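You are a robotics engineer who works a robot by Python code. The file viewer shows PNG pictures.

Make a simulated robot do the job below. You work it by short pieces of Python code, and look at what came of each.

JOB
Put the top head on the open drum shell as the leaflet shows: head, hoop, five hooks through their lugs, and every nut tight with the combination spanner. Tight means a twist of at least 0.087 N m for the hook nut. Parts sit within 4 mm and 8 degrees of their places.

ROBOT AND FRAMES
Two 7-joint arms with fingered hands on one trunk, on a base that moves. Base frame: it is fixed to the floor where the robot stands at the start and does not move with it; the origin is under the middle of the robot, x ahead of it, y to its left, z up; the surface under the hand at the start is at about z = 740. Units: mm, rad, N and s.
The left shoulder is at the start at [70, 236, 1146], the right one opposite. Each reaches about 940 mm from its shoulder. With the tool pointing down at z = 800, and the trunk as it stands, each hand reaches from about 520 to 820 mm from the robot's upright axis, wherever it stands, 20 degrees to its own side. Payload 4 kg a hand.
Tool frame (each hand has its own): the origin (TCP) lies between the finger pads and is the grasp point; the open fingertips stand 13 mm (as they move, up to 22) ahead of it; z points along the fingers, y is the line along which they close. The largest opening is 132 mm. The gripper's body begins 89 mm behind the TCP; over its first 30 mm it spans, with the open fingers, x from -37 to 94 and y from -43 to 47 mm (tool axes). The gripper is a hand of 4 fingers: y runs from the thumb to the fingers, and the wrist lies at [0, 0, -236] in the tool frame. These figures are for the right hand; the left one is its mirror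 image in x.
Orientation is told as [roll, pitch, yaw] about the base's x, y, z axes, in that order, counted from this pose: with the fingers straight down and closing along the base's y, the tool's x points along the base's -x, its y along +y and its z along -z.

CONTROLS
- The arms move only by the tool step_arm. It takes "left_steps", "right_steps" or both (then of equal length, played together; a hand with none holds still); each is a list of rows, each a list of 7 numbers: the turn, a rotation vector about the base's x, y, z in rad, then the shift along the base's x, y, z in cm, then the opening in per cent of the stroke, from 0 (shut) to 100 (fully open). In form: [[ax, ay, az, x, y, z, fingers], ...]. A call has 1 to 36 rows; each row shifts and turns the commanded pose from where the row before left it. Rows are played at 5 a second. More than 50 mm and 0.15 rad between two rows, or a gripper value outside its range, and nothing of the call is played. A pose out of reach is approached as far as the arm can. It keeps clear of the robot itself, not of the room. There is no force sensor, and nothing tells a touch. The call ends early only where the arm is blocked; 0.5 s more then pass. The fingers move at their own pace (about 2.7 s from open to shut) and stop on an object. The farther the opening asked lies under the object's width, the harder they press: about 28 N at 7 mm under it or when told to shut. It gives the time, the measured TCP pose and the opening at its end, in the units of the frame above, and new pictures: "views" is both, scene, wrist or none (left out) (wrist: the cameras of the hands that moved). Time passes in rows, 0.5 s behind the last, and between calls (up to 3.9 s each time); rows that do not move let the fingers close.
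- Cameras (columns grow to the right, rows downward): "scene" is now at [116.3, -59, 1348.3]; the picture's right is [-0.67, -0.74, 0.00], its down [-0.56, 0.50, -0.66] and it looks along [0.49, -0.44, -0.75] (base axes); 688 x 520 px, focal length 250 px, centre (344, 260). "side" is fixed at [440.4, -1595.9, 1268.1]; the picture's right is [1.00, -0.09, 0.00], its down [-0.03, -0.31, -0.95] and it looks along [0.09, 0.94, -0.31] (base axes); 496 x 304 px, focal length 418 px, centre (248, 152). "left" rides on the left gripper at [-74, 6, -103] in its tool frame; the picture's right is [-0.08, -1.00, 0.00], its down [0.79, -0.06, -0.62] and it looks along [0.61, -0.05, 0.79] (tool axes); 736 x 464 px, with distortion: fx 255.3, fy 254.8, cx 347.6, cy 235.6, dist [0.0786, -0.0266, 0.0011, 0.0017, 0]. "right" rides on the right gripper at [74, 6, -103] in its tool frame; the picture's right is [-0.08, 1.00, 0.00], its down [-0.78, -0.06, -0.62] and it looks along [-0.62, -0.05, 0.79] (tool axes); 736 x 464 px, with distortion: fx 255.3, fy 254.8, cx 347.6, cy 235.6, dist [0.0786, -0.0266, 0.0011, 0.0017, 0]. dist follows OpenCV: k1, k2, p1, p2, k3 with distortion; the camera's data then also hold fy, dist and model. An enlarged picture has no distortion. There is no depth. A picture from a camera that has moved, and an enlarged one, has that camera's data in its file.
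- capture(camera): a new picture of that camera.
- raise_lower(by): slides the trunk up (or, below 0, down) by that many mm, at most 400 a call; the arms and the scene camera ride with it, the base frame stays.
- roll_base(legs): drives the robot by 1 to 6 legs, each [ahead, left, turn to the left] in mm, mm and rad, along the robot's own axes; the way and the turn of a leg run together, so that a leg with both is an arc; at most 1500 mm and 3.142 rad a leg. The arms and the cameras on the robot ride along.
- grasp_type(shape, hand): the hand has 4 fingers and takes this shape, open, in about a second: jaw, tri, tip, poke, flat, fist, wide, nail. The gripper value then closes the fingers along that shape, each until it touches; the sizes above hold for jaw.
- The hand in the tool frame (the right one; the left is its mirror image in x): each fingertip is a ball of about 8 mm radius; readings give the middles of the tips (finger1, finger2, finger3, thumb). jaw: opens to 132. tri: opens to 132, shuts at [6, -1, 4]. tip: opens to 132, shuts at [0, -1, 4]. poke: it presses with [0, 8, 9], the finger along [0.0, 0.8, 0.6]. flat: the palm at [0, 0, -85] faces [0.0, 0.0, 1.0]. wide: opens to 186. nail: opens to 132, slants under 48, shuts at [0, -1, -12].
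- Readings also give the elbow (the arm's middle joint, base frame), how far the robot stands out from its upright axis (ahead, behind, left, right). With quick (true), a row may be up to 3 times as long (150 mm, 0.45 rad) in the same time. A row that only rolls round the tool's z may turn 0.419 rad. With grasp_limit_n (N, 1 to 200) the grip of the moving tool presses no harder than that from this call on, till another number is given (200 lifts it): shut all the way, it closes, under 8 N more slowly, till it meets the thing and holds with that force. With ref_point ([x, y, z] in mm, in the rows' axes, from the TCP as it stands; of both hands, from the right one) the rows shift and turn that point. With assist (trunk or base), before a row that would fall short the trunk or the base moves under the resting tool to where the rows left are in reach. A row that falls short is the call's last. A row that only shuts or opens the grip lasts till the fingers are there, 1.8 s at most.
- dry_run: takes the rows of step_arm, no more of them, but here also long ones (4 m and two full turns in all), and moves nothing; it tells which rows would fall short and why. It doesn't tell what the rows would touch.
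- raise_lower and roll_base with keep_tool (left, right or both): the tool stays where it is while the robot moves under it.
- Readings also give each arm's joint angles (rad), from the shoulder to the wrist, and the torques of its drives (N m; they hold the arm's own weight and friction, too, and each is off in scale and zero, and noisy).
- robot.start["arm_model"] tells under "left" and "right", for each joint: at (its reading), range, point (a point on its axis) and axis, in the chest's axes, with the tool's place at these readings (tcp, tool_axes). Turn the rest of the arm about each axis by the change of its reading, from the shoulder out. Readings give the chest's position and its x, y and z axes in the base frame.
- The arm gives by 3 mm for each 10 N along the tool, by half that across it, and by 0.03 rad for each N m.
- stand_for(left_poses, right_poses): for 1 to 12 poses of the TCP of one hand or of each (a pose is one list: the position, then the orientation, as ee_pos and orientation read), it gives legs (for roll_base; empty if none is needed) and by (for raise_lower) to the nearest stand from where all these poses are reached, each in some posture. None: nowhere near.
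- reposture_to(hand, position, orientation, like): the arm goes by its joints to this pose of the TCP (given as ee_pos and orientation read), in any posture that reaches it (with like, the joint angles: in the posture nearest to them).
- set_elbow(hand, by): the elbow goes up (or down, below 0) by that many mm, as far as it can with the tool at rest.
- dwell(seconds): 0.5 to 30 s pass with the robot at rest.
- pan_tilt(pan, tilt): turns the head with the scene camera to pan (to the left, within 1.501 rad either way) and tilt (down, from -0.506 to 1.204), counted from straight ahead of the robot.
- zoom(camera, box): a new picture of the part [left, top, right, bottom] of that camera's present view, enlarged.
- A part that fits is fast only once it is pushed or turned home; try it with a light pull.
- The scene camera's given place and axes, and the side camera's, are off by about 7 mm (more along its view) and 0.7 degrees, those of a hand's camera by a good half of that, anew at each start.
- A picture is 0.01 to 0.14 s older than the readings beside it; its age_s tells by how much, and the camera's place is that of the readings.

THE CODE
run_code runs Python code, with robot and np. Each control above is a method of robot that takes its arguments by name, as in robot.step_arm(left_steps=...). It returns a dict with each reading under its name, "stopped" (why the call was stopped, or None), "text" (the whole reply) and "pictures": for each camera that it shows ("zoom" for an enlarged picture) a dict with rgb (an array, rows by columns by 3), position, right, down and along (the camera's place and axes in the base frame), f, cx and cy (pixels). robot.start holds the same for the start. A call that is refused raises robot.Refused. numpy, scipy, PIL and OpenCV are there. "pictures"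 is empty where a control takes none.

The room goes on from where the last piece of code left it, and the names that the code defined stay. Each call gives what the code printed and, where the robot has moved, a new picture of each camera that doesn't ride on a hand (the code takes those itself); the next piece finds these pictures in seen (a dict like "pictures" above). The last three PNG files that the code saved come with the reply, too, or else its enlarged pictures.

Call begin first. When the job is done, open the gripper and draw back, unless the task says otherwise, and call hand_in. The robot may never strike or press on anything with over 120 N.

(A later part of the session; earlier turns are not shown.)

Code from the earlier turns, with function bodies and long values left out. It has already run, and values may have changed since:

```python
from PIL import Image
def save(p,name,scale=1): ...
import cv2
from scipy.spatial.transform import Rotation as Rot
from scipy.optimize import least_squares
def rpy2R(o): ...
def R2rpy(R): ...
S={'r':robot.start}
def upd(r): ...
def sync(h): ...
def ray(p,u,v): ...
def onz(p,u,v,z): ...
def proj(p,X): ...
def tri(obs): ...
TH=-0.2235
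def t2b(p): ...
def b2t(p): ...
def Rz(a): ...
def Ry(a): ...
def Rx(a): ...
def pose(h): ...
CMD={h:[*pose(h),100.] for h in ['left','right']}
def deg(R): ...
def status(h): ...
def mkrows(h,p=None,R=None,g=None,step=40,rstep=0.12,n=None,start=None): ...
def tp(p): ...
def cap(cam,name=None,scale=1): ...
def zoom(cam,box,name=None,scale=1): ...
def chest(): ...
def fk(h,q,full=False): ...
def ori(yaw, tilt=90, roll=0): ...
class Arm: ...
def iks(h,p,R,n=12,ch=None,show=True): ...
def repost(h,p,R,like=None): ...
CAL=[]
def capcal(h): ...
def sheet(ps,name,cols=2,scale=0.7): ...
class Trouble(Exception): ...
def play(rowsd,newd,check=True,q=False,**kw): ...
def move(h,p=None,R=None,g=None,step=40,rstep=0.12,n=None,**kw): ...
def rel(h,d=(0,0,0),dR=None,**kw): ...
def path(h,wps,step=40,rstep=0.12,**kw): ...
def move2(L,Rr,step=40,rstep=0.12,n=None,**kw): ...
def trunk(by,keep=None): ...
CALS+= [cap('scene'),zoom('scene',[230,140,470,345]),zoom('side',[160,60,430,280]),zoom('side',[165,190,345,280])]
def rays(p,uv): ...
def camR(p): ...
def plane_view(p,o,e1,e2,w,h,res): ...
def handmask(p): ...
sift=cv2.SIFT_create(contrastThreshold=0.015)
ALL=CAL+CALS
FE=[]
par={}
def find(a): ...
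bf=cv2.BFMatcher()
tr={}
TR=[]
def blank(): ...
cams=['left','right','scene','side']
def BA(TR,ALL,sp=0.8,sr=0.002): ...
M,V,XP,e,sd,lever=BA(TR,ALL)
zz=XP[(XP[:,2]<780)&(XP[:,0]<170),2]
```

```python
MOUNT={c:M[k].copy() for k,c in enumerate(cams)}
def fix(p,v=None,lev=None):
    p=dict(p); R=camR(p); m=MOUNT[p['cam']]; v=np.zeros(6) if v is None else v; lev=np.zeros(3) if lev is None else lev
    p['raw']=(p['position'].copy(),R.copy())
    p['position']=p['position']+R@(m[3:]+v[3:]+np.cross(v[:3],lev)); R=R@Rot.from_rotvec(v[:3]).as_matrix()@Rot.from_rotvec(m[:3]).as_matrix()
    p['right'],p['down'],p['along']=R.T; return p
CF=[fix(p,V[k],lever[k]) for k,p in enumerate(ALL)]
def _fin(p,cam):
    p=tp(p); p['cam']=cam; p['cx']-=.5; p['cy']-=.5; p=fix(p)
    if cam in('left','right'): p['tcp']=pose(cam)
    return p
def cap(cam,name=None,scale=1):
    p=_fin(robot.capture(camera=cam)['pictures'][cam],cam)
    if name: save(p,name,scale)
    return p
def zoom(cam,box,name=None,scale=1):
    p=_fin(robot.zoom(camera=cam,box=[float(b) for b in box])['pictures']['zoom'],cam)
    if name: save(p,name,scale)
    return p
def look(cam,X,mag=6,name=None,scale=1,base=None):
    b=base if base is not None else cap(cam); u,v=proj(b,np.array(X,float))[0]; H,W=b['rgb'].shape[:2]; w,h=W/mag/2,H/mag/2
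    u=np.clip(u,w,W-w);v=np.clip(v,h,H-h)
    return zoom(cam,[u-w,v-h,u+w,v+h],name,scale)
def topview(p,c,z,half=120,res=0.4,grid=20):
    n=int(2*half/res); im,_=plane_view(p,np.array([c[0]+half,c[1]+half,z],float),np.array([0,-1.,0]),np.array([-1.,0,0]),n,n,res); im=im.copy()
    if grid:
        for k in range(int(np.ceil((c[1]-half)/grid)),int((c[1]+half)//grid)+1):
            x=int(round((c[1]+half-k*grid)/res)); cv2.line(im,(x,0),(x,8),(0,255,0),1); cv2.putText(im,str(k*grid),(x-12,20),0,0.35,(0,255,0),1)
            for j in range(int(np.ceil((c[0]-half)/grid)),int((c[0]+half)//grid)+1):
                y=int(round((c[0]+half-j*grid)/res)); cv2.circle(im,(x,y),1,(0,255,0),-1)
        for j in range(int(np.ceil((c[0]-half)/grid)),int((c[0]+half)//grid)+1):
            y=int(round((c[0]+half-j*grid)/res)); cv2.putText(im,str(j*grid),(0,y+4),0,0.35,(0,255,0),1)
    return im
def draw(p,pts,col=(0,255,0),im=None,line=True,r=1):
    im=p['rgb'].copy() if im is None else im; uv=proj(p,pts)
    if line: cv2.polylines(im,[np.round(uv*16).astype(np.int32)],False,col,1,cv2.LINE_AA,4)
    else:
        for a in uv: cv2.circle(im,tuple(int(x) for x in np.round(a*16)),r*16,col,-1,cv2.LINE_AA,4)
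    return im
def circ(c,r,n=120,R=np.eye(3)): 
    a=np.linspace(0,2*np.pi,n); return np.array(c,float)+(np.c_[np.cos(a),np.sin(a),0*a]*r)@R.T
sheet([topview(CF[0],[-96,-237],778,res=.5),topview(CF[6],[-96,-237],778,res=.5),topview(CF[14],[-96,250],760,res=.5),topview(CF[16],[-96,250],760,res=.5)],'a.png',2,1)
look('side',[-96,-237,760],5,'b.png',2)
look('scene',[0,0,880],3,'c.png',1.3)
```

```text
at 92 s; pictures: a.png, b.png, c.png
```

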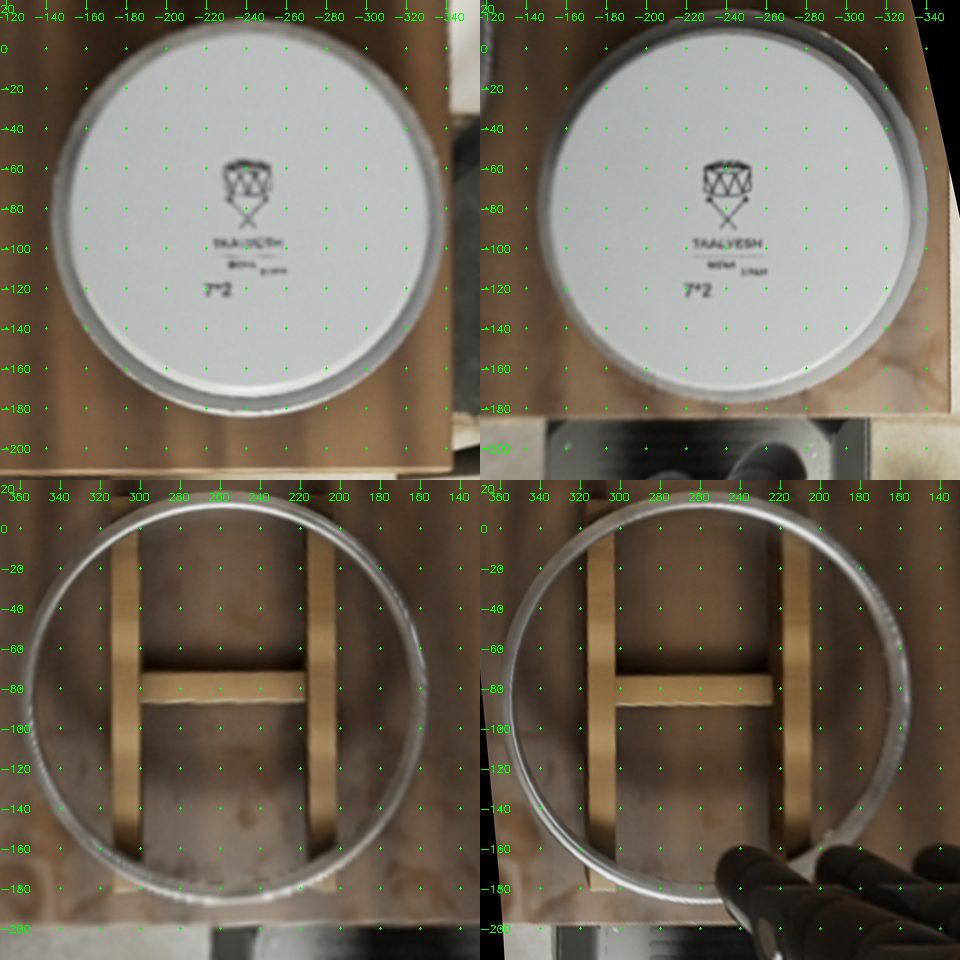

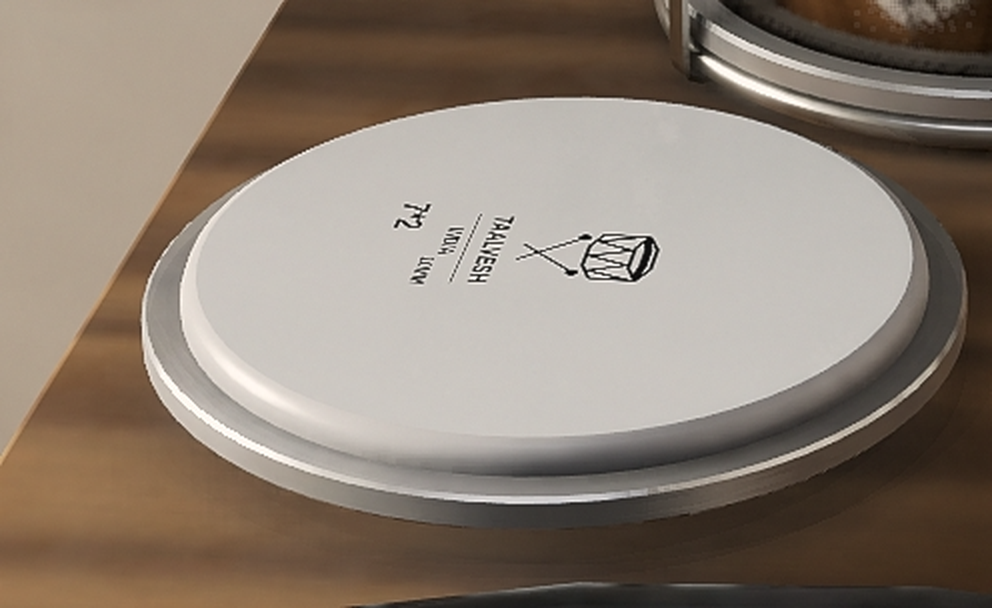

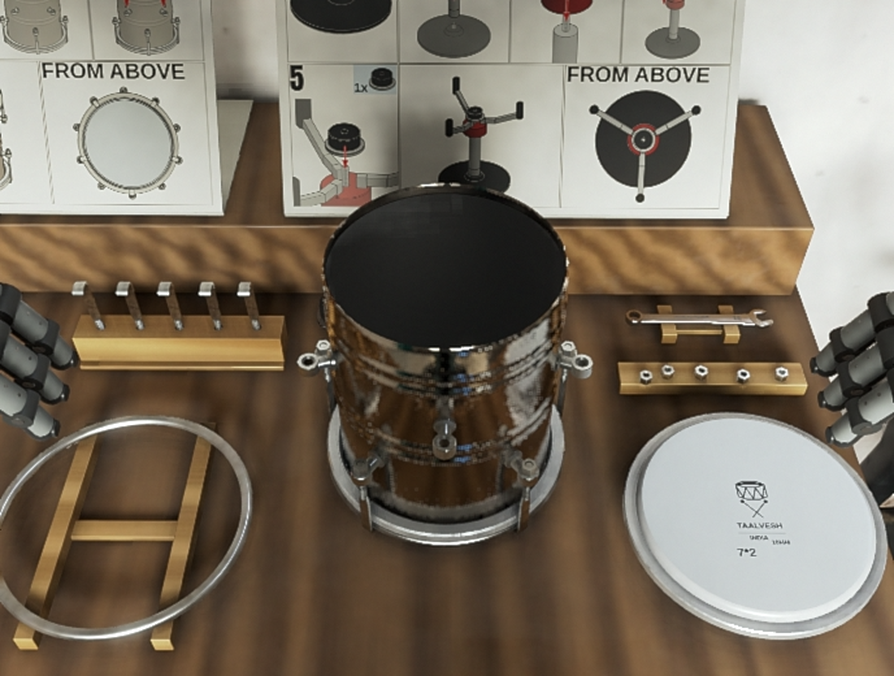

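```python
def ov(p,cs,scale=1):
    if scale!=1:
        p=dict(p); p['rgb']=cv2.resize(p['rgb'],None,fx=scale,fy=scale,interpolation=cv2.INTER_CUBIC); p['cx']=(p['cx']+.5)*scale-.5;p['cy']=(p['cy']+.5)*scale-.5;p['f']*=scale
        if 'fy' in p: p['fy']*=scale
    im=p['rgb'].copy()
    for c in cs:
        c=np.atleast_2d(c); im=draw(p,c,(0,255,0) if len(c)>10 else (255,0,255),im,line=False,r=1)
    return im
def edgefit(ps,c,r,search=6,iters=4,pol=0,fitz=True,sel=None):
    x=np.array([*c,r],float)
    for it in range(iters):
        obs=[]
        for p in ps:
            g=cv2.GaussianBlur(p['rgb'].astype(np.float32),(0,0),0.8); P=circ(x[:3],x[3],181)[:-1]; uv=proj(p,P); tg=np.roll(uv,-1,0)-np.roll(uv,1,0); nn=np.c_[tg[:,1],-tg[:,0]]; nn/=np.linalg.norm(nn,axis=1)[:,None]
            nn*=np.sign(((uv-uv.mean(0))*nn).sum(1))[:,None]
            s=np.arange(-search,search+.01,.25); G=(uv[:,None]+s[None,:,None]*nn[:,None]).astype(np.float32); I=cv2.remap(g,G[...,0],G[...,1],cv2.INTER_CUBIC)
            D=np.gradient(I,axis=1); D=np.linalg.norm(D,axis=2) if pol==0 else pol*D.sum(2); k=D.argmax(1)
            ok=(uv>search+2).all(1)&(uv[:,0]<g.shape[1]-search-2)&(uv[:,1]<g.shape[0]-search-2)&(k>0)&(k<len(s)-1)
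            if sel is not None: ok&=sel(p,P,x)
            obs.append((p,ok,uv+s[k][:,None]*nn,nn))
        def f(y):
            P=circ(y[:3] if fitz else [y[0],y[1],c[2]],y[3],181)[:-1]; return np.concatenate([((proj(p,P)-t)*nn).sum(1)[ok] for p,ok,t,nn in obs])
        o=least_squares(f,x,loss='cauchy',f_scale=0.5); x=o.x; search=max(2.5,search*.6)
    return x,np.median(np.abs(o.fun))
s1=look('side',[0,0,950],5.5); s2=look('scene',[0,0,950],6)
sheet([ov(s1,[circ([0,0,950],89,60)],1.8),ov(s2,[circ([0,0,950],89,60)],1.3)],'a.png',1,1)
```

```text
at 92 s; pictures: a.png
```

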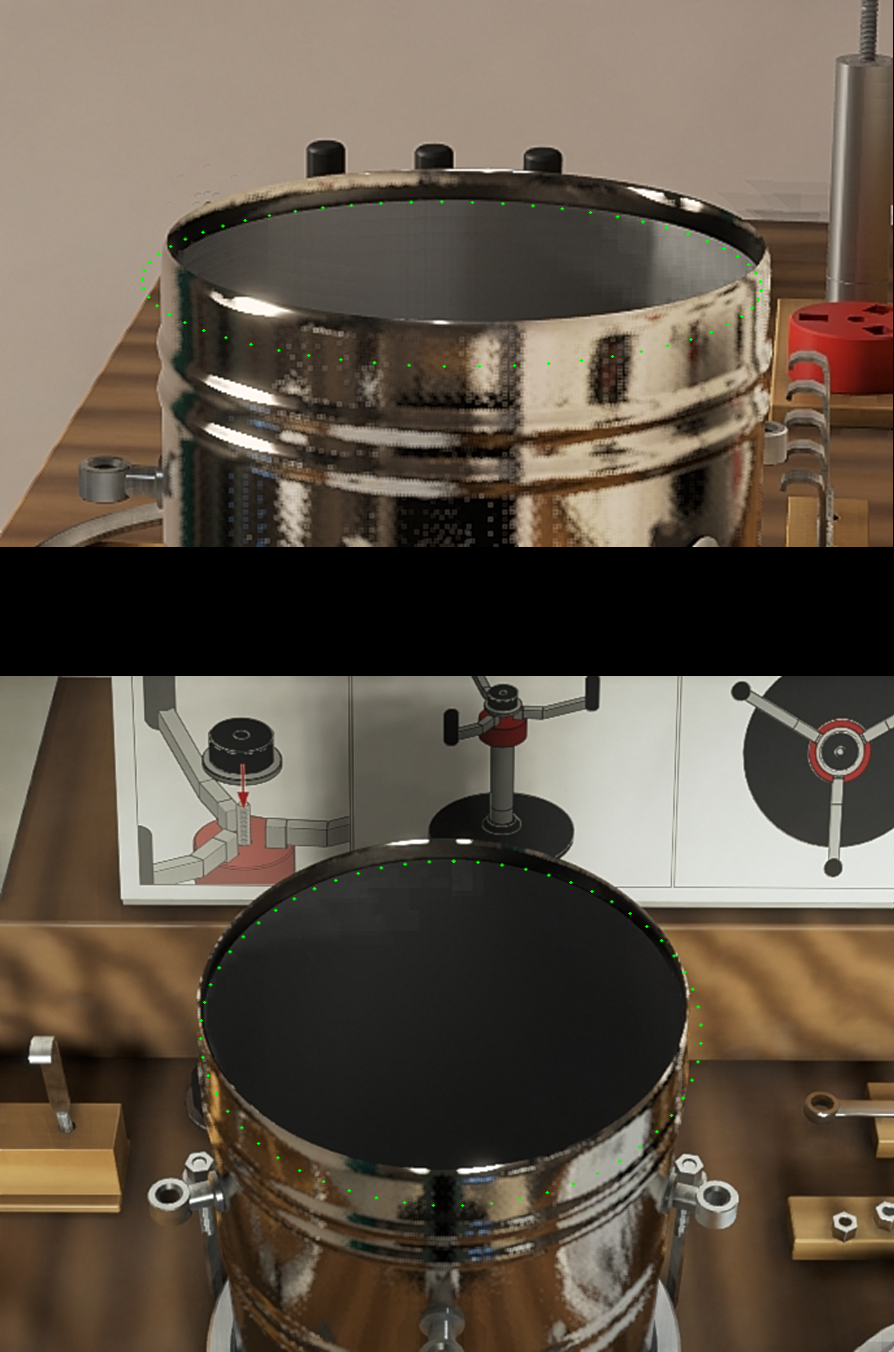

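```python
def circfit(obs,x0):
    def f(x):
        return np.array([ (np.linalg.norm(onz(p,u,v,x[2])[:2]-x[:2])-x[3]) for p,u,v in obs])
    o=least_squares(f,x0); return o.x,o.fun
def us(u,v,s,ox=0,oy=0): return ((u-ox+.5)/s-.5,(v-oy+.5)/s-.5)
obs=[(s1,*us(u,v,1.8)) for u,v in [(167,243),(470,170),(300,186),(650,187),(440,322),(767,245)]]+[(s2,*us(u,v,1.3,0,676)) for u,v in [(450,839),(200,1010),(689,1010),(445,1169)]]
x,f=circfit(obs,[0,0,960,89]);print(x,f)
SHELL=x
print('front lug',tri([(s1,*us(103,462,1.8)),(s2,*us(441,1372,1.3,0,676))]))
print(onz(s2,*us(169,1193,1.3,0,676),890),onz(s2,*us(716,1196,1.3,0,676),890))
s3=look('side',[0,-20,850],4); s4=look('scene',[-40,0,850],5.5)
sheet([ov(s3,[circ(x[:3],x[3],60)],2),ov(s4,[circ(x[:3],x[3],60)],1.44)],'a.png',1,1)
```

```text
[  4.865   2.668 960.085  85.798] [ 1.134  0.913 -3.991  1.718 -1.688 -0.013 -0.95   0.261  1.251  1.365]
front lug (array([-105.453,    2.909,  886.515]), array([2.913, 2.913]))
[-31.611 103.081 890.   ] [-30.544 -98.068 890.   ]
at 92 s; pictures: a.png
```

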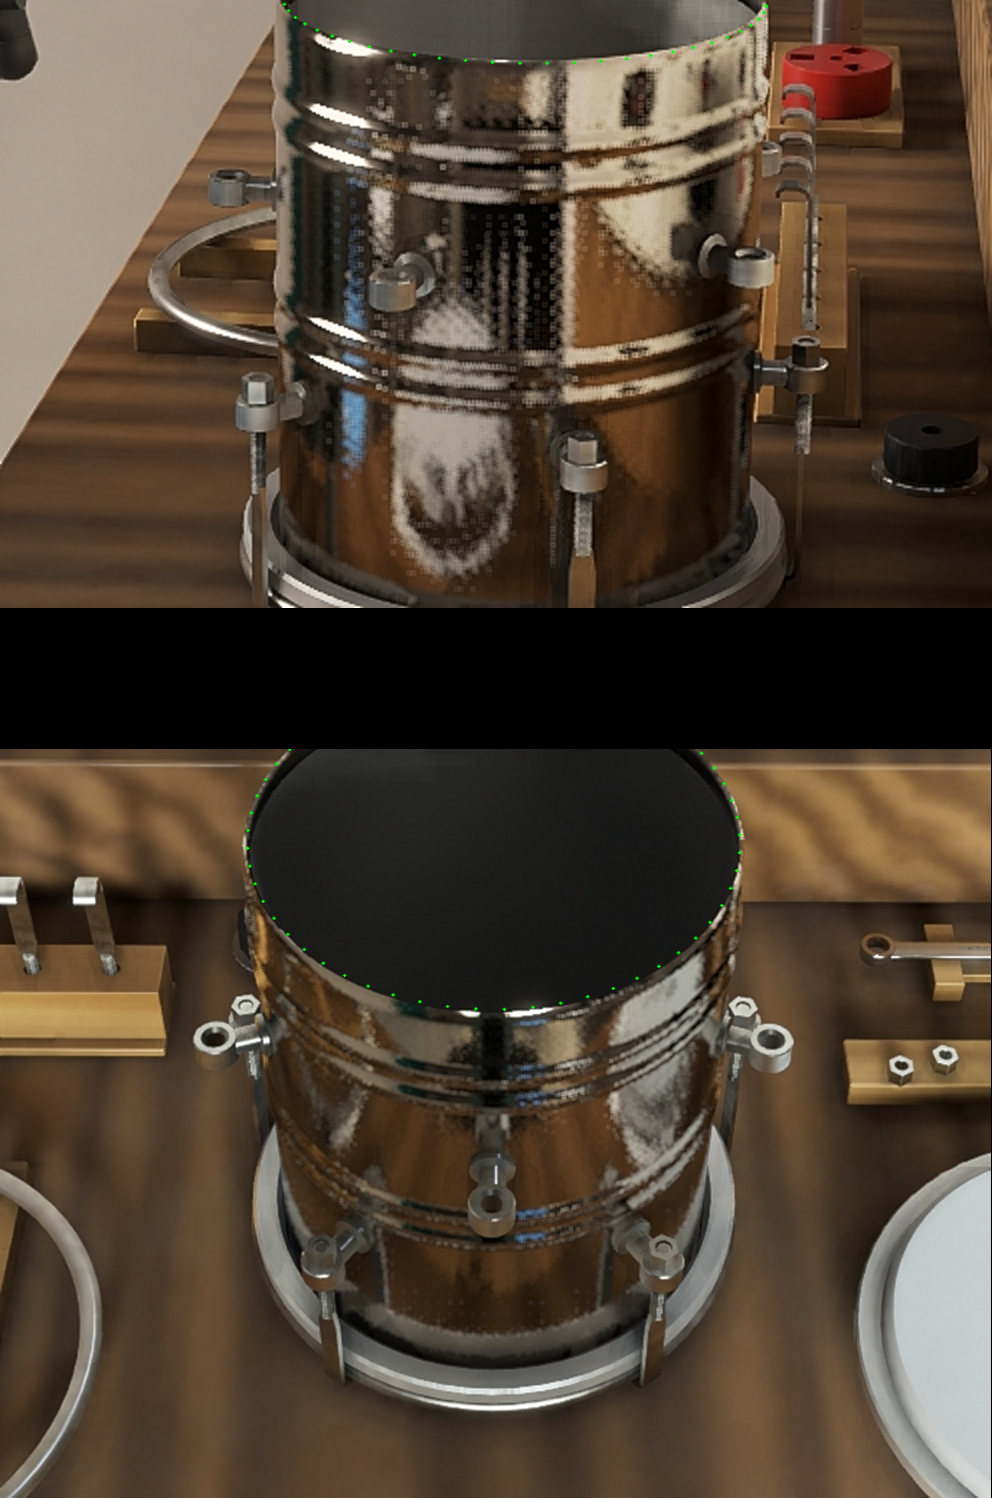

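```python
move2(([-40,150,1050],ori(-40,85,180)),([-40,-150,1050],ori(40,85,0)))
pl=cap('left');pr=cap('right')
def lugs(c,R=106,z=887,a0=180): return np.array([[c[0]+R*np.cos(np.radians(a0+72*k)),c[1]+R*np.sin(np.radians(a0+72*k)),z] for k in range(5)])
sheet([ov(p,[circ(SHELL[:3],SHELL[3],60),lugs(SHELL)],1.3) for p in (pl,pr)],'a.png',1,1)
```

```text
left pos [ -39.8  149.4 1050. ] rpy [ -0.2   4.9 140.1] w 132.0 | err [ 0.2 -0.6  0. ] [ 0.3 -0.   0.1] g 100.0 q [ 2.15  0.42 -2.06  1.51 -1.28  0.5   0.36] t 94.8
right pos [ -40.4 -149.4 1049.1] rpy [ 0.1 -5.  40. ] w 131.1 | err [-0.4  0.6 -0.9] [0.1 0.  0. ] g 100 q [ 2.15  0.41 -2.07  1.51 -1.26  0.51  0.37] t 94.8
at 95 s; pictures: scene, side, a.png
```

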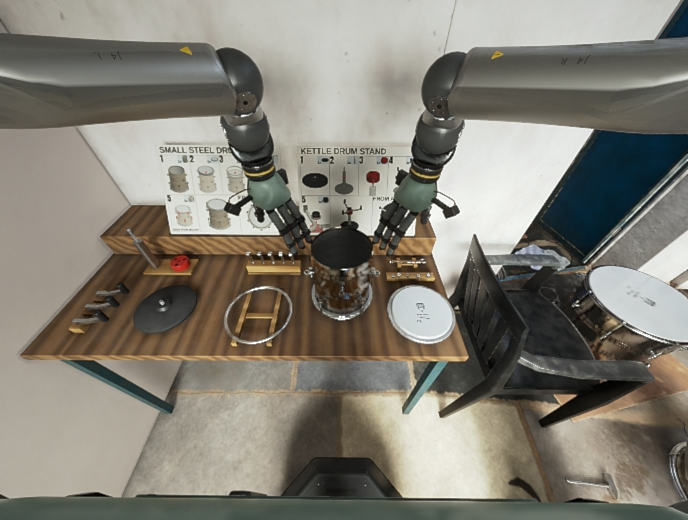

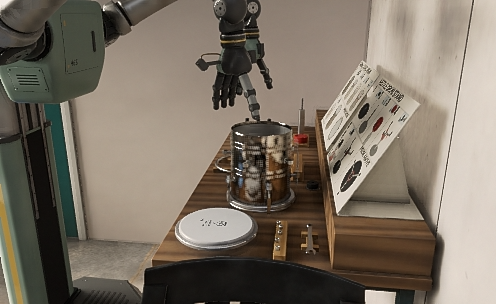

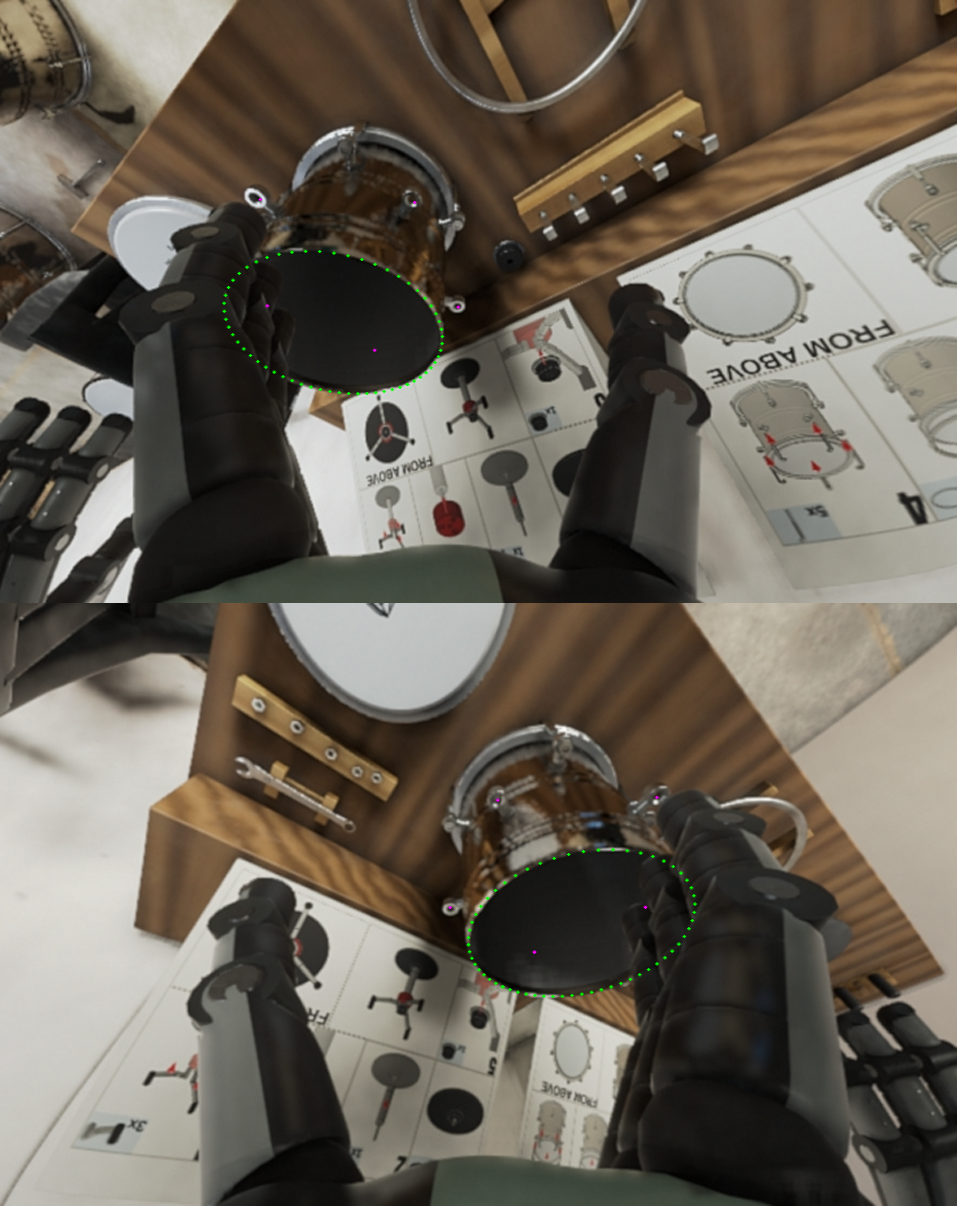

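```python
def vview(p,X,half=20,n=240,up=None,aspect=1):
    X=np.array(X,float); a=X-p['position']; D=np.linalg.norm(a); a/=D
    up=np.array([0,0,1.]) if up is None else np.array(up,float); r=np.cross(a,up); r/=np.linalg.norm(r); d=np.cross(a,r); W=int(n*aspect)
    q=dict(position=p['position'],right=r,down=d,along=a,f=D*n/(2*half),cx=(W-1)/2,cy=(n-1)/2,cam=p['cam'],X=X,ppm=n/(2*half))
    u,v=np.meshgrid(np.arange(W),np.arange(n)); Y=p['position']+100*(a+((u.ravel()-q['cx'])/q['f'])[:,None]*r+((v.ravel()-q['cy'])/q['f'])[:,None]*d)
    uv=proj(p,Y).astype(np.float32).reshape(n,W,2); q['rgb']=cv2.remap(p['rgb'],uv[...,0],uv[...,1],cv2.INTER_CUBIC); return q
def peek(cam,X,half=20,n=240,up=None,base=None,aspect=1):
    b=base if base is not None else cap(cam); H,W=b['rgb'].shape[:2]
    q=vview(b,X,half,16,up,aspect); w=q['rgb'].shape[1]
    cs=[q['position']+100*(q['along']+sx*w/2/q['f']*q['right']+sy*8/q['f']*q['down']) for sx in(-1,1) for sy in(-1,1)]
    uv=proj(b,np.array(cs)); lo=uv.min(0)-1;hi=uv.max(0)+2; c=(lo+hi)/2; hw=np.maximum((hi-lo)/2,[W/12,H/12])
    lo=np.maximum(c-hw,0);hi=np.minimum(c+hw,[W,H])
    if (hi-lo).min()<8: return vview(b,X,half,n,up,aspect)
    return vview(zoom(cam,[*lo,*hi]),X,half,n,up,aspect)
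LG=lugs(SHELL)
bs={c:cap(c) for c in cams}
vs=[(c,k,peek(c,LG[k],15,240,base=bs[c])) for c,k in [('left',0),('left',4),('left',3),('scene',4),('right',0),('right',1),('right',2),('scene',1),('side',0),('side',1),('side',2),('scene',0)]]
sheet([ov(v,[circ(LG[k],4.5,16),circ(LG[k],8,24)]) for c,k,v in vs],'a.png',4,1); print(LG)
```

```text
[[-101.135    2.668  887.   ]
 [ -27.89   -98.144  887.   ]
 [  90.621  -59.637  887.   ]
 [  90.621   64.974  887.   ]
 [ -27.89   103.48   887.   ]]
at 95 s; pictures: a.png
```

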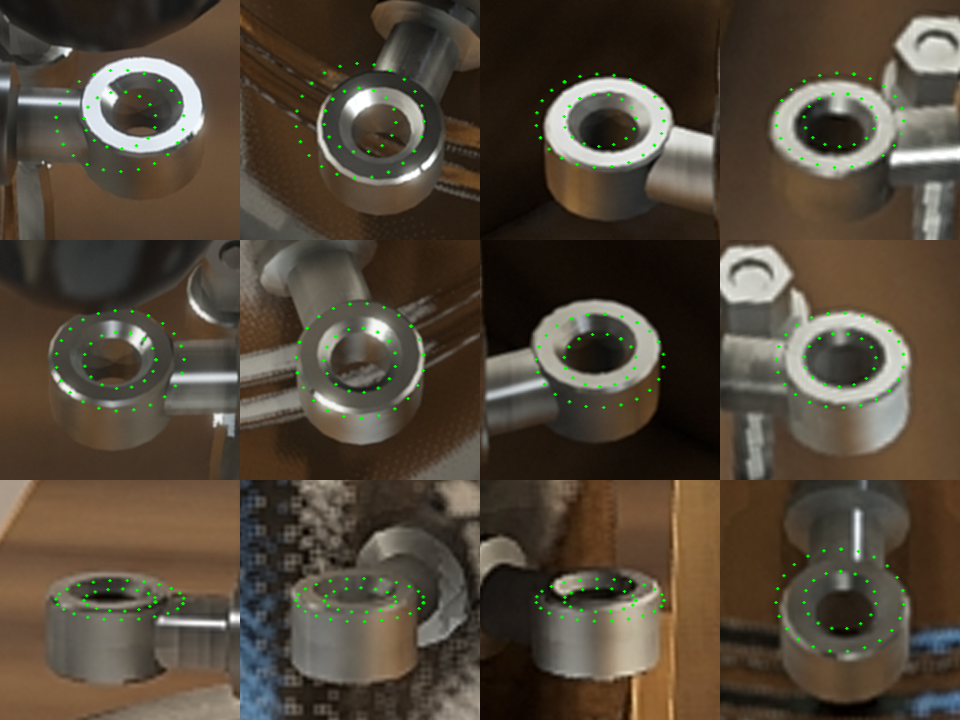

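```python
pk=[(142,104),(141,124),(128,124),(113,124),(111,115),(121,113),(116,104),(127,117),(106,113),(115,115),(116,105),(126,126)]
def f(x): 
    L=lugs(x[:2],x[2],x[3],x[4]); return np.concatenate([(proj(v,L[k])[0]-uv)/8 for (c,k,v),uv in zip(vs,pk)])
o=least_squares(f,[5,3,106,887,180]); print(o.x,o.fun.reshape(-1,2).T)
DR=o.x.copy()
for k in range(5):
    ob=[(v,*uv) for (c,kk,v),uv in zip(vs,pk) if kk==k]
    if len(ob)>1: print(k,tri(ob))
hv=[CF[i] for i in [0,1,4,5,6,7,8]]
far=lambda p,P,x: ((P[:,:2]-x[:2])@(p['position'][:2]-x[:2]))<0
x1,e1=edgefit(hv,[-83,-240.5,767],98,search=4,pol=-1); print('rim',x1,e1)
x2,e2=edgefit([CF[i] for i in [14,15,16,17,18,24]],[-83,258,763],101,search=4,pol=-1); print('hoop outer',x2,e2)
x3,e3=edgefit([CF[i] for i in [14,15,16,17,18,24]],[-83,258,763],94,search=4,pol=1); print('hoop inner',x3,e3)
hs=look('side',[-83,-240,765],5.5); ps=look('scene',[-83,258,763],6)
sheet([ov(hs,[circ(x1[:3],x1[3],60),circ([x1[0],x1[1],778],87,60)],2),ov(ps,[circ(x2[:3],x2[3],60),circ(x3[:3],x3[3],60)],1.2)],'a.png',1,1)
```

```text
[  3.404   2.616 106.289 888.592 180.624] [[-1.004 -0.562 -0.856  0.364 -0.68  -0.144 -0.471 -0.185 -0.249  0.029 -0.102  0.368]
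 [ 0.081  0.174 -0.064  0.307  0.539  0.837  0.868 -0.525 -0.433 -0.73   0.07  -0.353]]
0 (array([-102.967,    1.727,  888.455]), array([1.001, 0.87 , 0.484, 0.225]))
1 (array([-28.121, -98.586, 887.977]), array([0.827, 0.516, 0.352]))
2 (array([ 90.464, -59.105, 889.043]), array([0.412, 0.412]))
4 (array([-31.356, 103.448, 889.997]), array([0.099, 0.099]))
rim [ -83.418 -245.409  775.021   95.148] 0.6967465653630778
hoop outer [-83.814 258.616 760.675 102.245] 0.4888470655655598
hoop inner [-84.162 259.46  759.849  94.596] 0.48566664510839264
at 95 s; pictures: a.png
```

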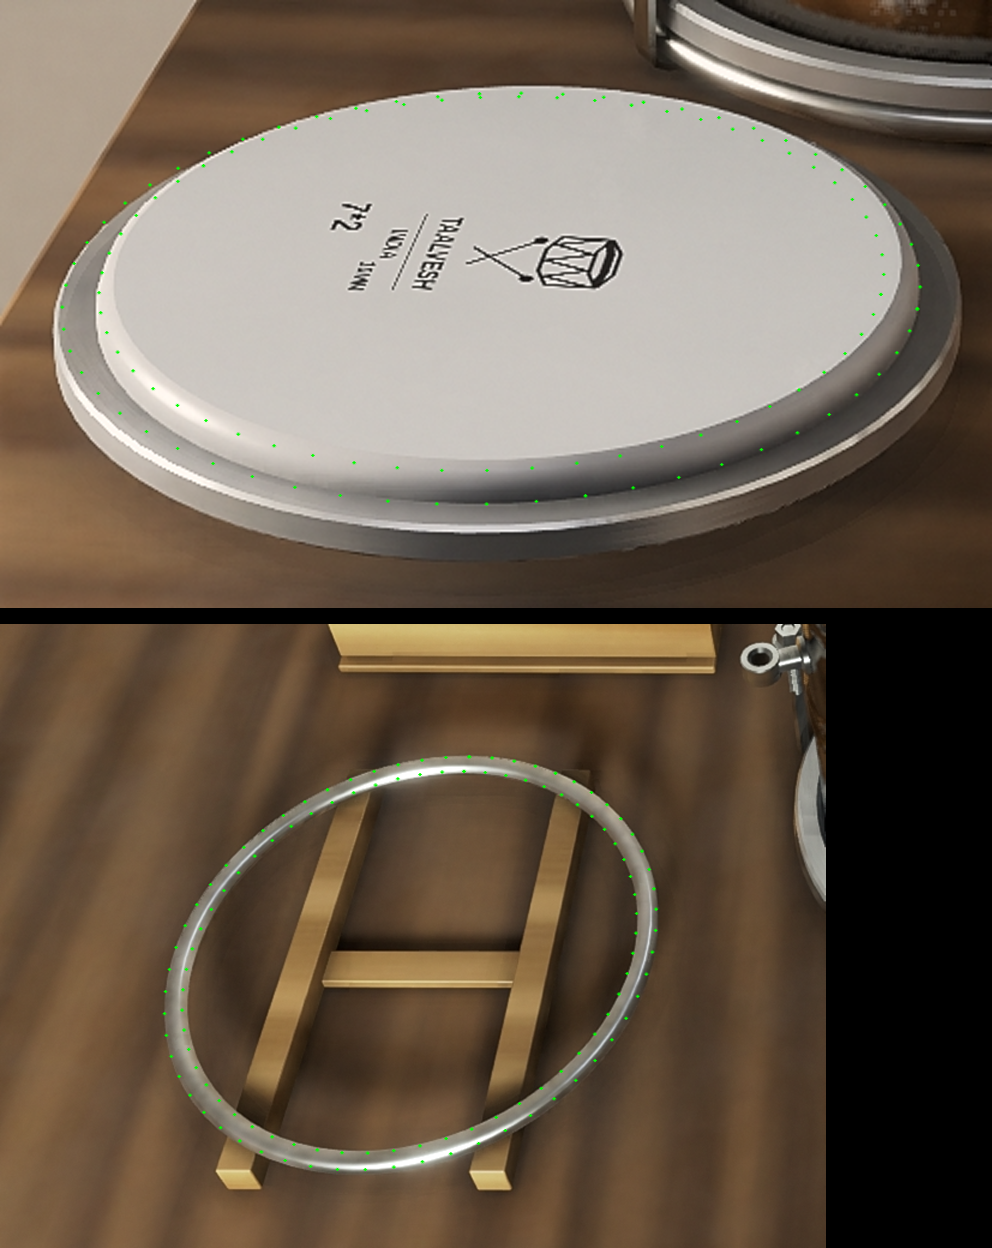

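```python
s0=_fin(robot.start['pictures']['scene'],'scene'); sn=CF[27]
print(tri([(s0,410,176),(sn,474,235)]),tri([(s0,483,210),(sn,530,335)]))
for z in [760,900]: print(onz(sn,474,235,z),onz(sn,530,335,z))
x1,e1=edgefit(hv,[-82.5,-240.5,778],87,search=3,pol=-1,fitz=False,sel=far); print('film',x1,e1)
c=[-82,-240.5]
sheet([ov(vview(p,[*c,770],115,480,up=[1,0,0] if p['cam']!='side' else None),[circ([*c,778.5],87,40),circ([*c,769],99,40),circ([*c,761],99,40)]) for p in [CF[0],CF[5],CF[7],hs]],'a.png',2,1)
```

```text
(array([ 310.397, -567.265,  715.142]), array([24.236, 24.236])) (array([-171.45 , -499.634,  814.419]), array([10.378, 10.378]))
[ 293.934 -541.902  760.   ] [-153.482 -544.495  760.   ]
[ 125.604 -429.287  900.   ] [-227.955 -431.335  900.   ]
film [ -81.953 -240.693  777.895   89.216] 0.2868766552097737
at 95 s; pictures: a.png
```

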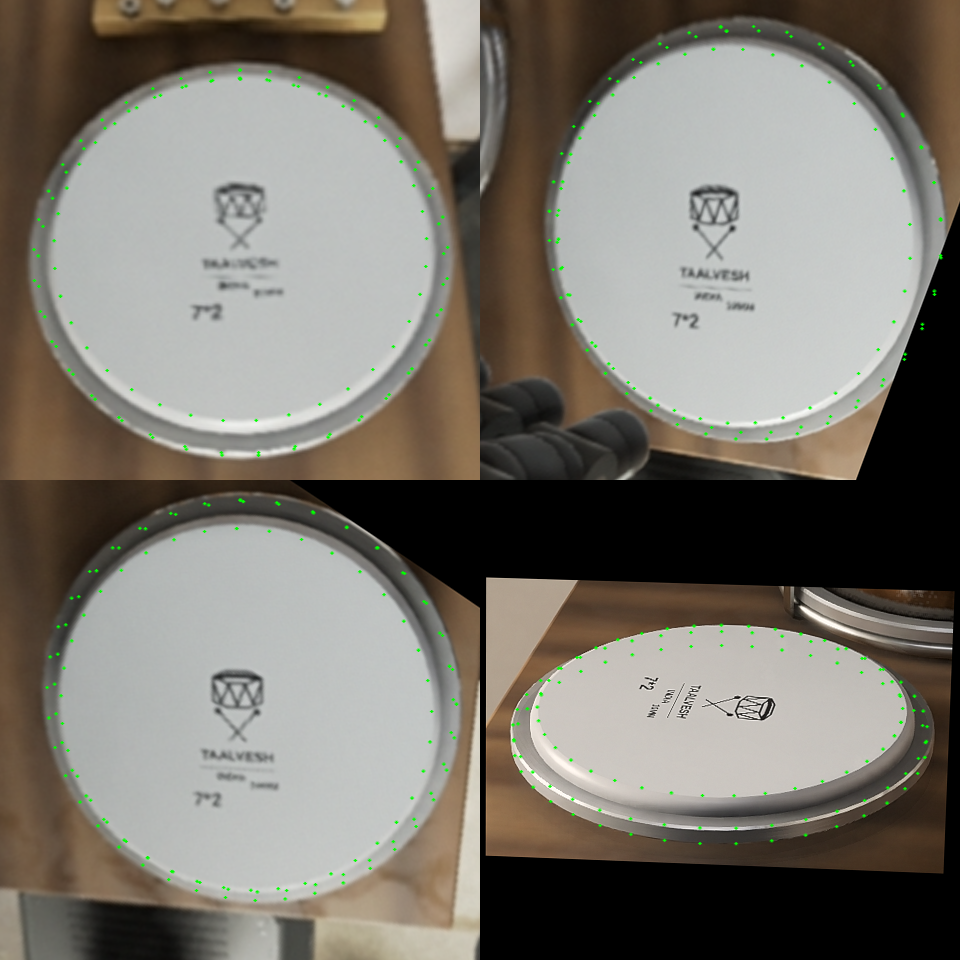

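```python
def shape(h,s):
    r=upd(robot.grasp_type(shape=s,hand=h)); CMD[h][2]=100; return r
HC=np.array([-82,-240.7,0]); e=np.array([0.7071,-0.7071,0])
RL=ori(135); RR=ori(135)
print(RL[:,0],RL[:,1])
for h,s in [('left',-1),('right',1)]:
    for P in [HC+s*103*e+[0,0,768],HC+s*103*e+[0,0,1010],np.array([3.4,2.6,1010])+s*103*e,np.array([3.4,2.6,950])+s*103*e]:
        print(h,P); iks(h,P,RL,n=1)
```

```text
[ 0.707 -0.707  0.   ] [-0.707 -0.707  0.   ]
left [-154.831 -167.869  768.   ]
  q [ 1.41 -0.38 -1.9   0.87 -1.27  0.06  0.5 ] margin 0.02 elbow [-270.   78. 1163.] (from current)
left [-154.831 -167.869 1010.   ]
  q [ 2.12 -0.35 -2.01  1.21 -1.15  0.7   0.81] margin 0.06 elbow [-298.   91. 1375.] (from current)
left [ -69.431   75.431 1010.   ]
  q [ 2.1   0.22 -2.1   1.48 -1.21  0.54  0.44] margin 0.25 elbow [-269.  283. 1381.] (from current)
left [-69.431  75.431 950.   ]
  q [ 1.96  0.23 -2.07  1.48 -1.2   0.41  0.44] margin 0.26 elbow [-251.  289. 1338.] (from current)
right [  -9.169 -313.531  768.   ]
  q [ 1.47  0.53 -1.92  0.99 -1.19  0.15 -1.86] margin 0.28 elbow [-265. -387. 1182.] (from current)
right [  -9.169 -313.531 1010.   ]
  q [ 2.06  0.52 -2.24  1.21 -1.34  0.54 -1.75] margin 0.13 elbow [-290. -387. 1353.] (from current)
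right [  76.231  -70.231 1010.   ]
right [ 76.231 -70.231 950.   ]
at 95 s; pictures: none, as the robot has not moved
```

```python
for ch in [([-570,-100,1226],np.eye(3)),([-590,-100,1200],np.eye(3))]:
  ch=(np.array(ch[0],float),ch[1]); print(ch[0])
  for h,s in [('left',-1),('right',1)]:
    for P in [HC+s*103*e+[0,0,768],HC+s*103*e+[0,0,1010],np.array([3.4,2.6,1010])+s*103*e,np.array([3.4,2.6,950])+s*103*e]:
        o=iks(h,P,RL,n=1,ch=ch,show=False); print(h,P,[(x[0].round(2),round(x[1],2)) for x in o])
```

```text
[-570. -100. 1226.]
left [-154.831 -167.869  768.   ] [(array([ 1.5 , -0.05, -1.97,  1.58, -1.18, -0.07,  0.84]), np.float64(0.29))]
left [-154.831 -167.869 1010.   ] [(array([ 2.16, -0.01, -1.9 ,  1.81, -1.11,  0.5 ,  1.05]), np.float64(0.36))]
left [ -69.431   75.431 1010.   ] [(array([ 2.17,  0.56, -2.09,  1.9 , -1.25,  0.41,  0.48]), np.float64(0.22))]
left [-69.431  75.431 950.   ] [(array([ 2.01,  0.58, -2.06,  1.89, -1.23,  0.27,  0.48]), np.float64(0.23))]
right [  -9.169 -313.531  768.   ] [(array([ 1.48,  0.57, -1.91,  1.43, -1.18, -0.02, -1.48]), np.float64(0.29))]
right [  -9.169 -313.531 1010.   ] [(array([ 2.12,  0.55, -2.14,  1.65, -1.28,  0.45, -1.33]), np.float64(0.19))]
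right [  76.231  -70.231 1010.   ] [(array([ 1.99, -0.27, -2.37,  0.8 , -1.15,  0.91, -1.26]), np.float64(0.13))]
right [ 76.231 -70.231 950.   ] [(array([ 1.85, -0.25, -2.28,  0.76, -1.19,  0.75, -1.3 ]), np.float64(0.15))]
[-590. -100. 1200.]
left [-154.831 -167.869  768.   ] [(array([ 1.58, -0.05, -1.97,  1.56, -1.17,  0.01,  0.83]), np.float64(0.29))]
left [-154.831 -167.869 1010.   ] [(array([ 2.21, -0.01, -1.91,  1.74, -1.12,  0.57,  0.98]), np.float64(0.35))]
left [ -69.431   75.431 1010.   ] [(array([ 2.21,  0.52, -2.11,  1.8 , -1.26,  0.49,  0.42]), np.float64(0.21))]
left [-69.431  75.431 950.   ] [(array([ 2.06,  0.54, -2.08,  1.82, -1.24,  0.35,  0.44]), np.float64(0.23))]
right [  -9.169 -313.531  768.   ] [(array([ 1.55,  0.53, -1.94,  1.38, -1.19,  0.05, -1.49]), np.float64(0.27))]
right [  -9.169 -313.531 1010.   ] [(array([ 2.16,  0.49, -2.18,  1.54, -1.29,  0.53, -1.39]), np.float64(0.18))]
right [  76.231  -70.231 1010.   ] []
right [ 76.231 -70.231 950.   ] [(array([ 1.9 , -0.33, -2.52,  0.68, -1.01,  1.  , -1.2 ]), np.float64(0.04))]
at 95 s; pictures: none, as the robot has not moved
```

```python
def base():
    x,y,th=S['r']['robot x, y, heading']; return b2t([x,y,0])[:2],np.degrees(th-TH)
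def roll(du,dv,turn=0,keep=None):
    kw={} if keep is None else {'keep_tool':keep}
    _,a=base(); d=Rz(-a)@np.array([du,dv,0.]); legs=[[float(d[0]),float(d[1]),0.]] if (du or dv) else []
    if turn: legs.append([0,0,float(np.radians(turn))])
    r=upd(robot.roll_base(legs=legs,**kw))
    if r['stopped']: print('STOPPED',r['stopped'])
    print('base',base())
    for h in ['left','right']: sync(h); status(h)
    return r
roll(75,-98)
shape('left','tip');shape('right','tip')
move2(([-150,0,1050],ori(-45,90,180),45),([0,-313,1030],ori(90),45))
move2((HC-112*e+[0,0,1000],RL,45),(HC+112*e+[0,0,1000],RR,45))
move2((HC-112*e+[0,0,830],RL,45),(HC+112*e+[0,0,830],RR,45))
for h in ['left','right']: print(S['r'][h+'_fingertips'])
sheet([cap('left'),cap('right')],'a.png',1,1)
```

```text
base (array([-575.175,  -96.689]), np.float64(-0.028647889756541187))
left pos [  33.8   50.  1051.4] rpy [ -0.2   4.9 140. ] w 132.0 | err [0. 0. 0.] [0. 0. 0.] g 100.0 q [ 2.15  0.42 -2.06  1.51 -1.28  0.5   0.36] t 96.7
right pos [  33.2 -248.8 1049.5] rpy [ 0.1 -5.  40. ] w 131.1 | err [0. 0. 0.] [0. 0. 0.] g 100 q [ 2.15  0.41 -2.07  1.51 -1.26  0.51  0.37] t 96.7
left pos [-149.4    1.6 1050.5] rpy [  0.   -0.2 134.9] w 59.1 | err [0.6 1.6 0.5] [ 0.2  0.2 -0.1] g 45 q [ 2.31  0.48 -1.96  2.14 -1.2   0.53  0.85] t 101.2
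right pos [   0.4 -312.9 1032. ] rpy [-0.2 -0.1 89.8] w 59.6 | err [0.4 0.1 2. ] [ 0.1 -0.2 -0.2] g 45 q [ 2.24  0.49 -2.25  1.63 -1.2   0.56 -0.52] t 101.2
left pos [-161.6 -161.   999.4] rpy [ -0.1  -0.2 134.9] w 59.1 | err [-0.4  0.5 -0.6] [ 0.2  0.1 -0.1] g 45 q [ 2.14  0.03 -1.87  1.88 -1.13  0.46  1.08] t 103.3
right pos [  -2.9 -319.  1000.7] rpy [  0.1  -0.3 135.1] w 59.6 | err [-0.1  0.9  0.7] [0.2 0.2 0.1] g 45 q [ 2.21  0.5  -2.29  1.66 -1.14  0.52 -1.29] t 103.3
left pos [-162.5 -161.5  829.8] rpy [ -0.1  -0.2 134.9] w 59.1 | err [-1.3 -0.  -0.2] [ 0.2  0.1 -0.1] g 45 q [ 1.85 -0.08 -2.11  1.8  -0.97  0.15  1.06] t 105.4
right pos [  -1.9 -318.9  830.6] rpy [ -0.1  -0.3 135. ] w 59.6 | err [1.  1.  0.6] [ 0.2  0.2 -0. ] g 45 q [ 1.8   0.54 -2.18  1.57 -1.07  0.19 -1.33] t 105.4
[[-23.3, 100.1, -9.8], [0.8, 37.2, 5.5], [23.2, 100.1, -9.7], [0.3, -39.5, 4.0]]
[[23.1, 103.1, -11.5], [0.1, 37.1, 4.9], [-22.5, 99.8, -8.9], [-0.2, -39.7, 3.7]]
at 105 s; pictures: scene, side, a.png
```

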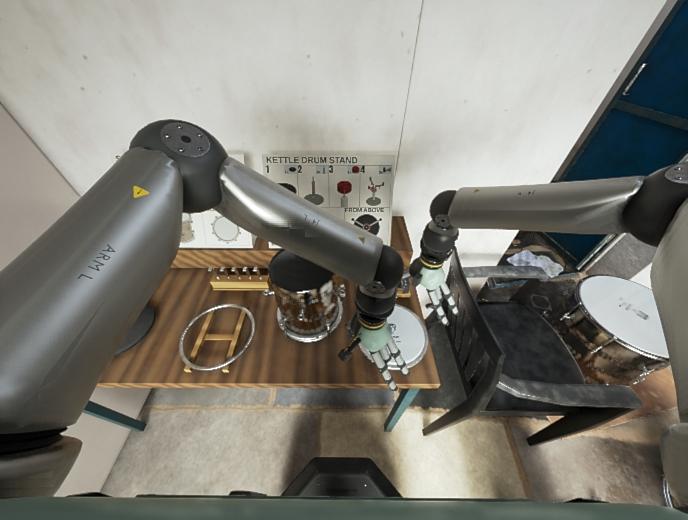

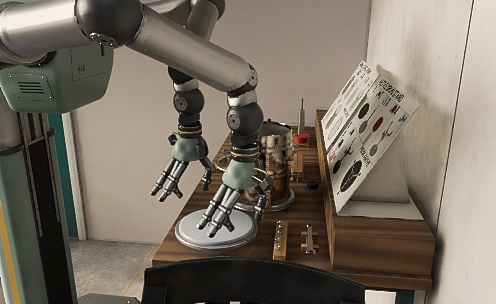

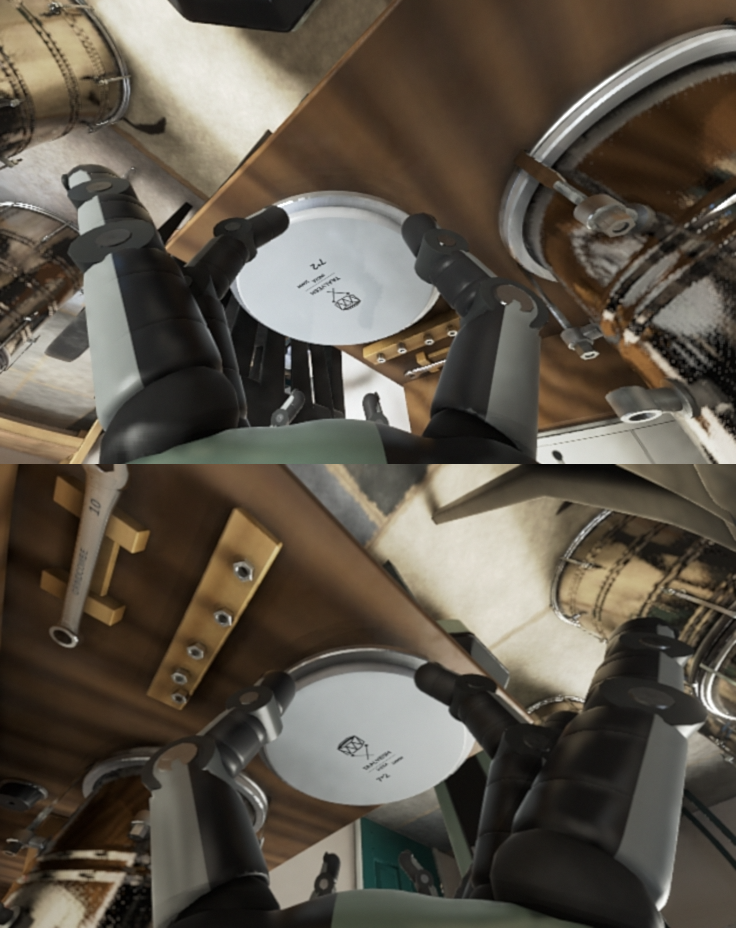

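```python
pr=cap('right')
print([onz(pr,u,v,760).round(0) for u,v in [(283,79),(180,245),(236,43),(147,229)]])
print([onz(pr,u,v,769).round(0) for u,v in [(244,108),(225,153),(198,187),(180,213),(179,234)]])
def tips(h):
    p,R=pose(h); return p+np.array(S['r'][h+'_fingertips'])@R.T
move2((HC-109*e+[0,0,769.5],),(HC+109*e+[0,0,769.5],),step=20)
for h in ['left','right']:
    T=tips(h)[[1,3]]; print(T,np.linalg.norm(T[:,:2]-HC[:2],axis=1))
sheet([peek('left',CMD['left'][0],35,300,aspect=2),peek('right',CMD['right'][0],35,300,aspect=2),peek('side',CMD['right'][0],35,300,aspect=2),peek('side',CMD['left'][0],35,300,aspect=2)],'a.png',2,1)
```

```text
[array([  62., -330.,  760.]), array([  63., -166.,  760.]), array([  89., -327.,  760.]), array([  88., -166.,  760.])]
[array([  71., -305.,  769.]), array([  68., -273.,  769.]), array([  72., -238.,  769.]), array([  73., -208.,  769.]), array([  67., -187.,  769.])]
left pos [-159.2 -162.8  768.3] rpy [ -0.1  -0.2 134.9] w 59.1 | err [-0.1  0.8 -1.2] [ 0.2  0.1 -0.1] g 45 q [ 1.71 -0.13 -2.2   1.68 -0.92  0.07  1.  ] t 107.2
right pos [  -4.1 -316.9  768.5] rpy [ -0.1  -0.3 135. ] w 59.6 | err [ 0.9  0.9 -1. ] [ 0.2  0.2 -0. ] g 45 q [ 1.66  0.5  -2.21  1.48 -0.98  0.13 -1.36] t 107.2
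[[-184.961 -189.632  762.722]
 [-130.985 -135.141  764.378]] [114.93  116.371]
[[ -30.261 -343.148  763.562]
 [  23.874 -288.673  764.841]] [114.772 116.236]
at 107 s; pictures: scene, side, a.png
```

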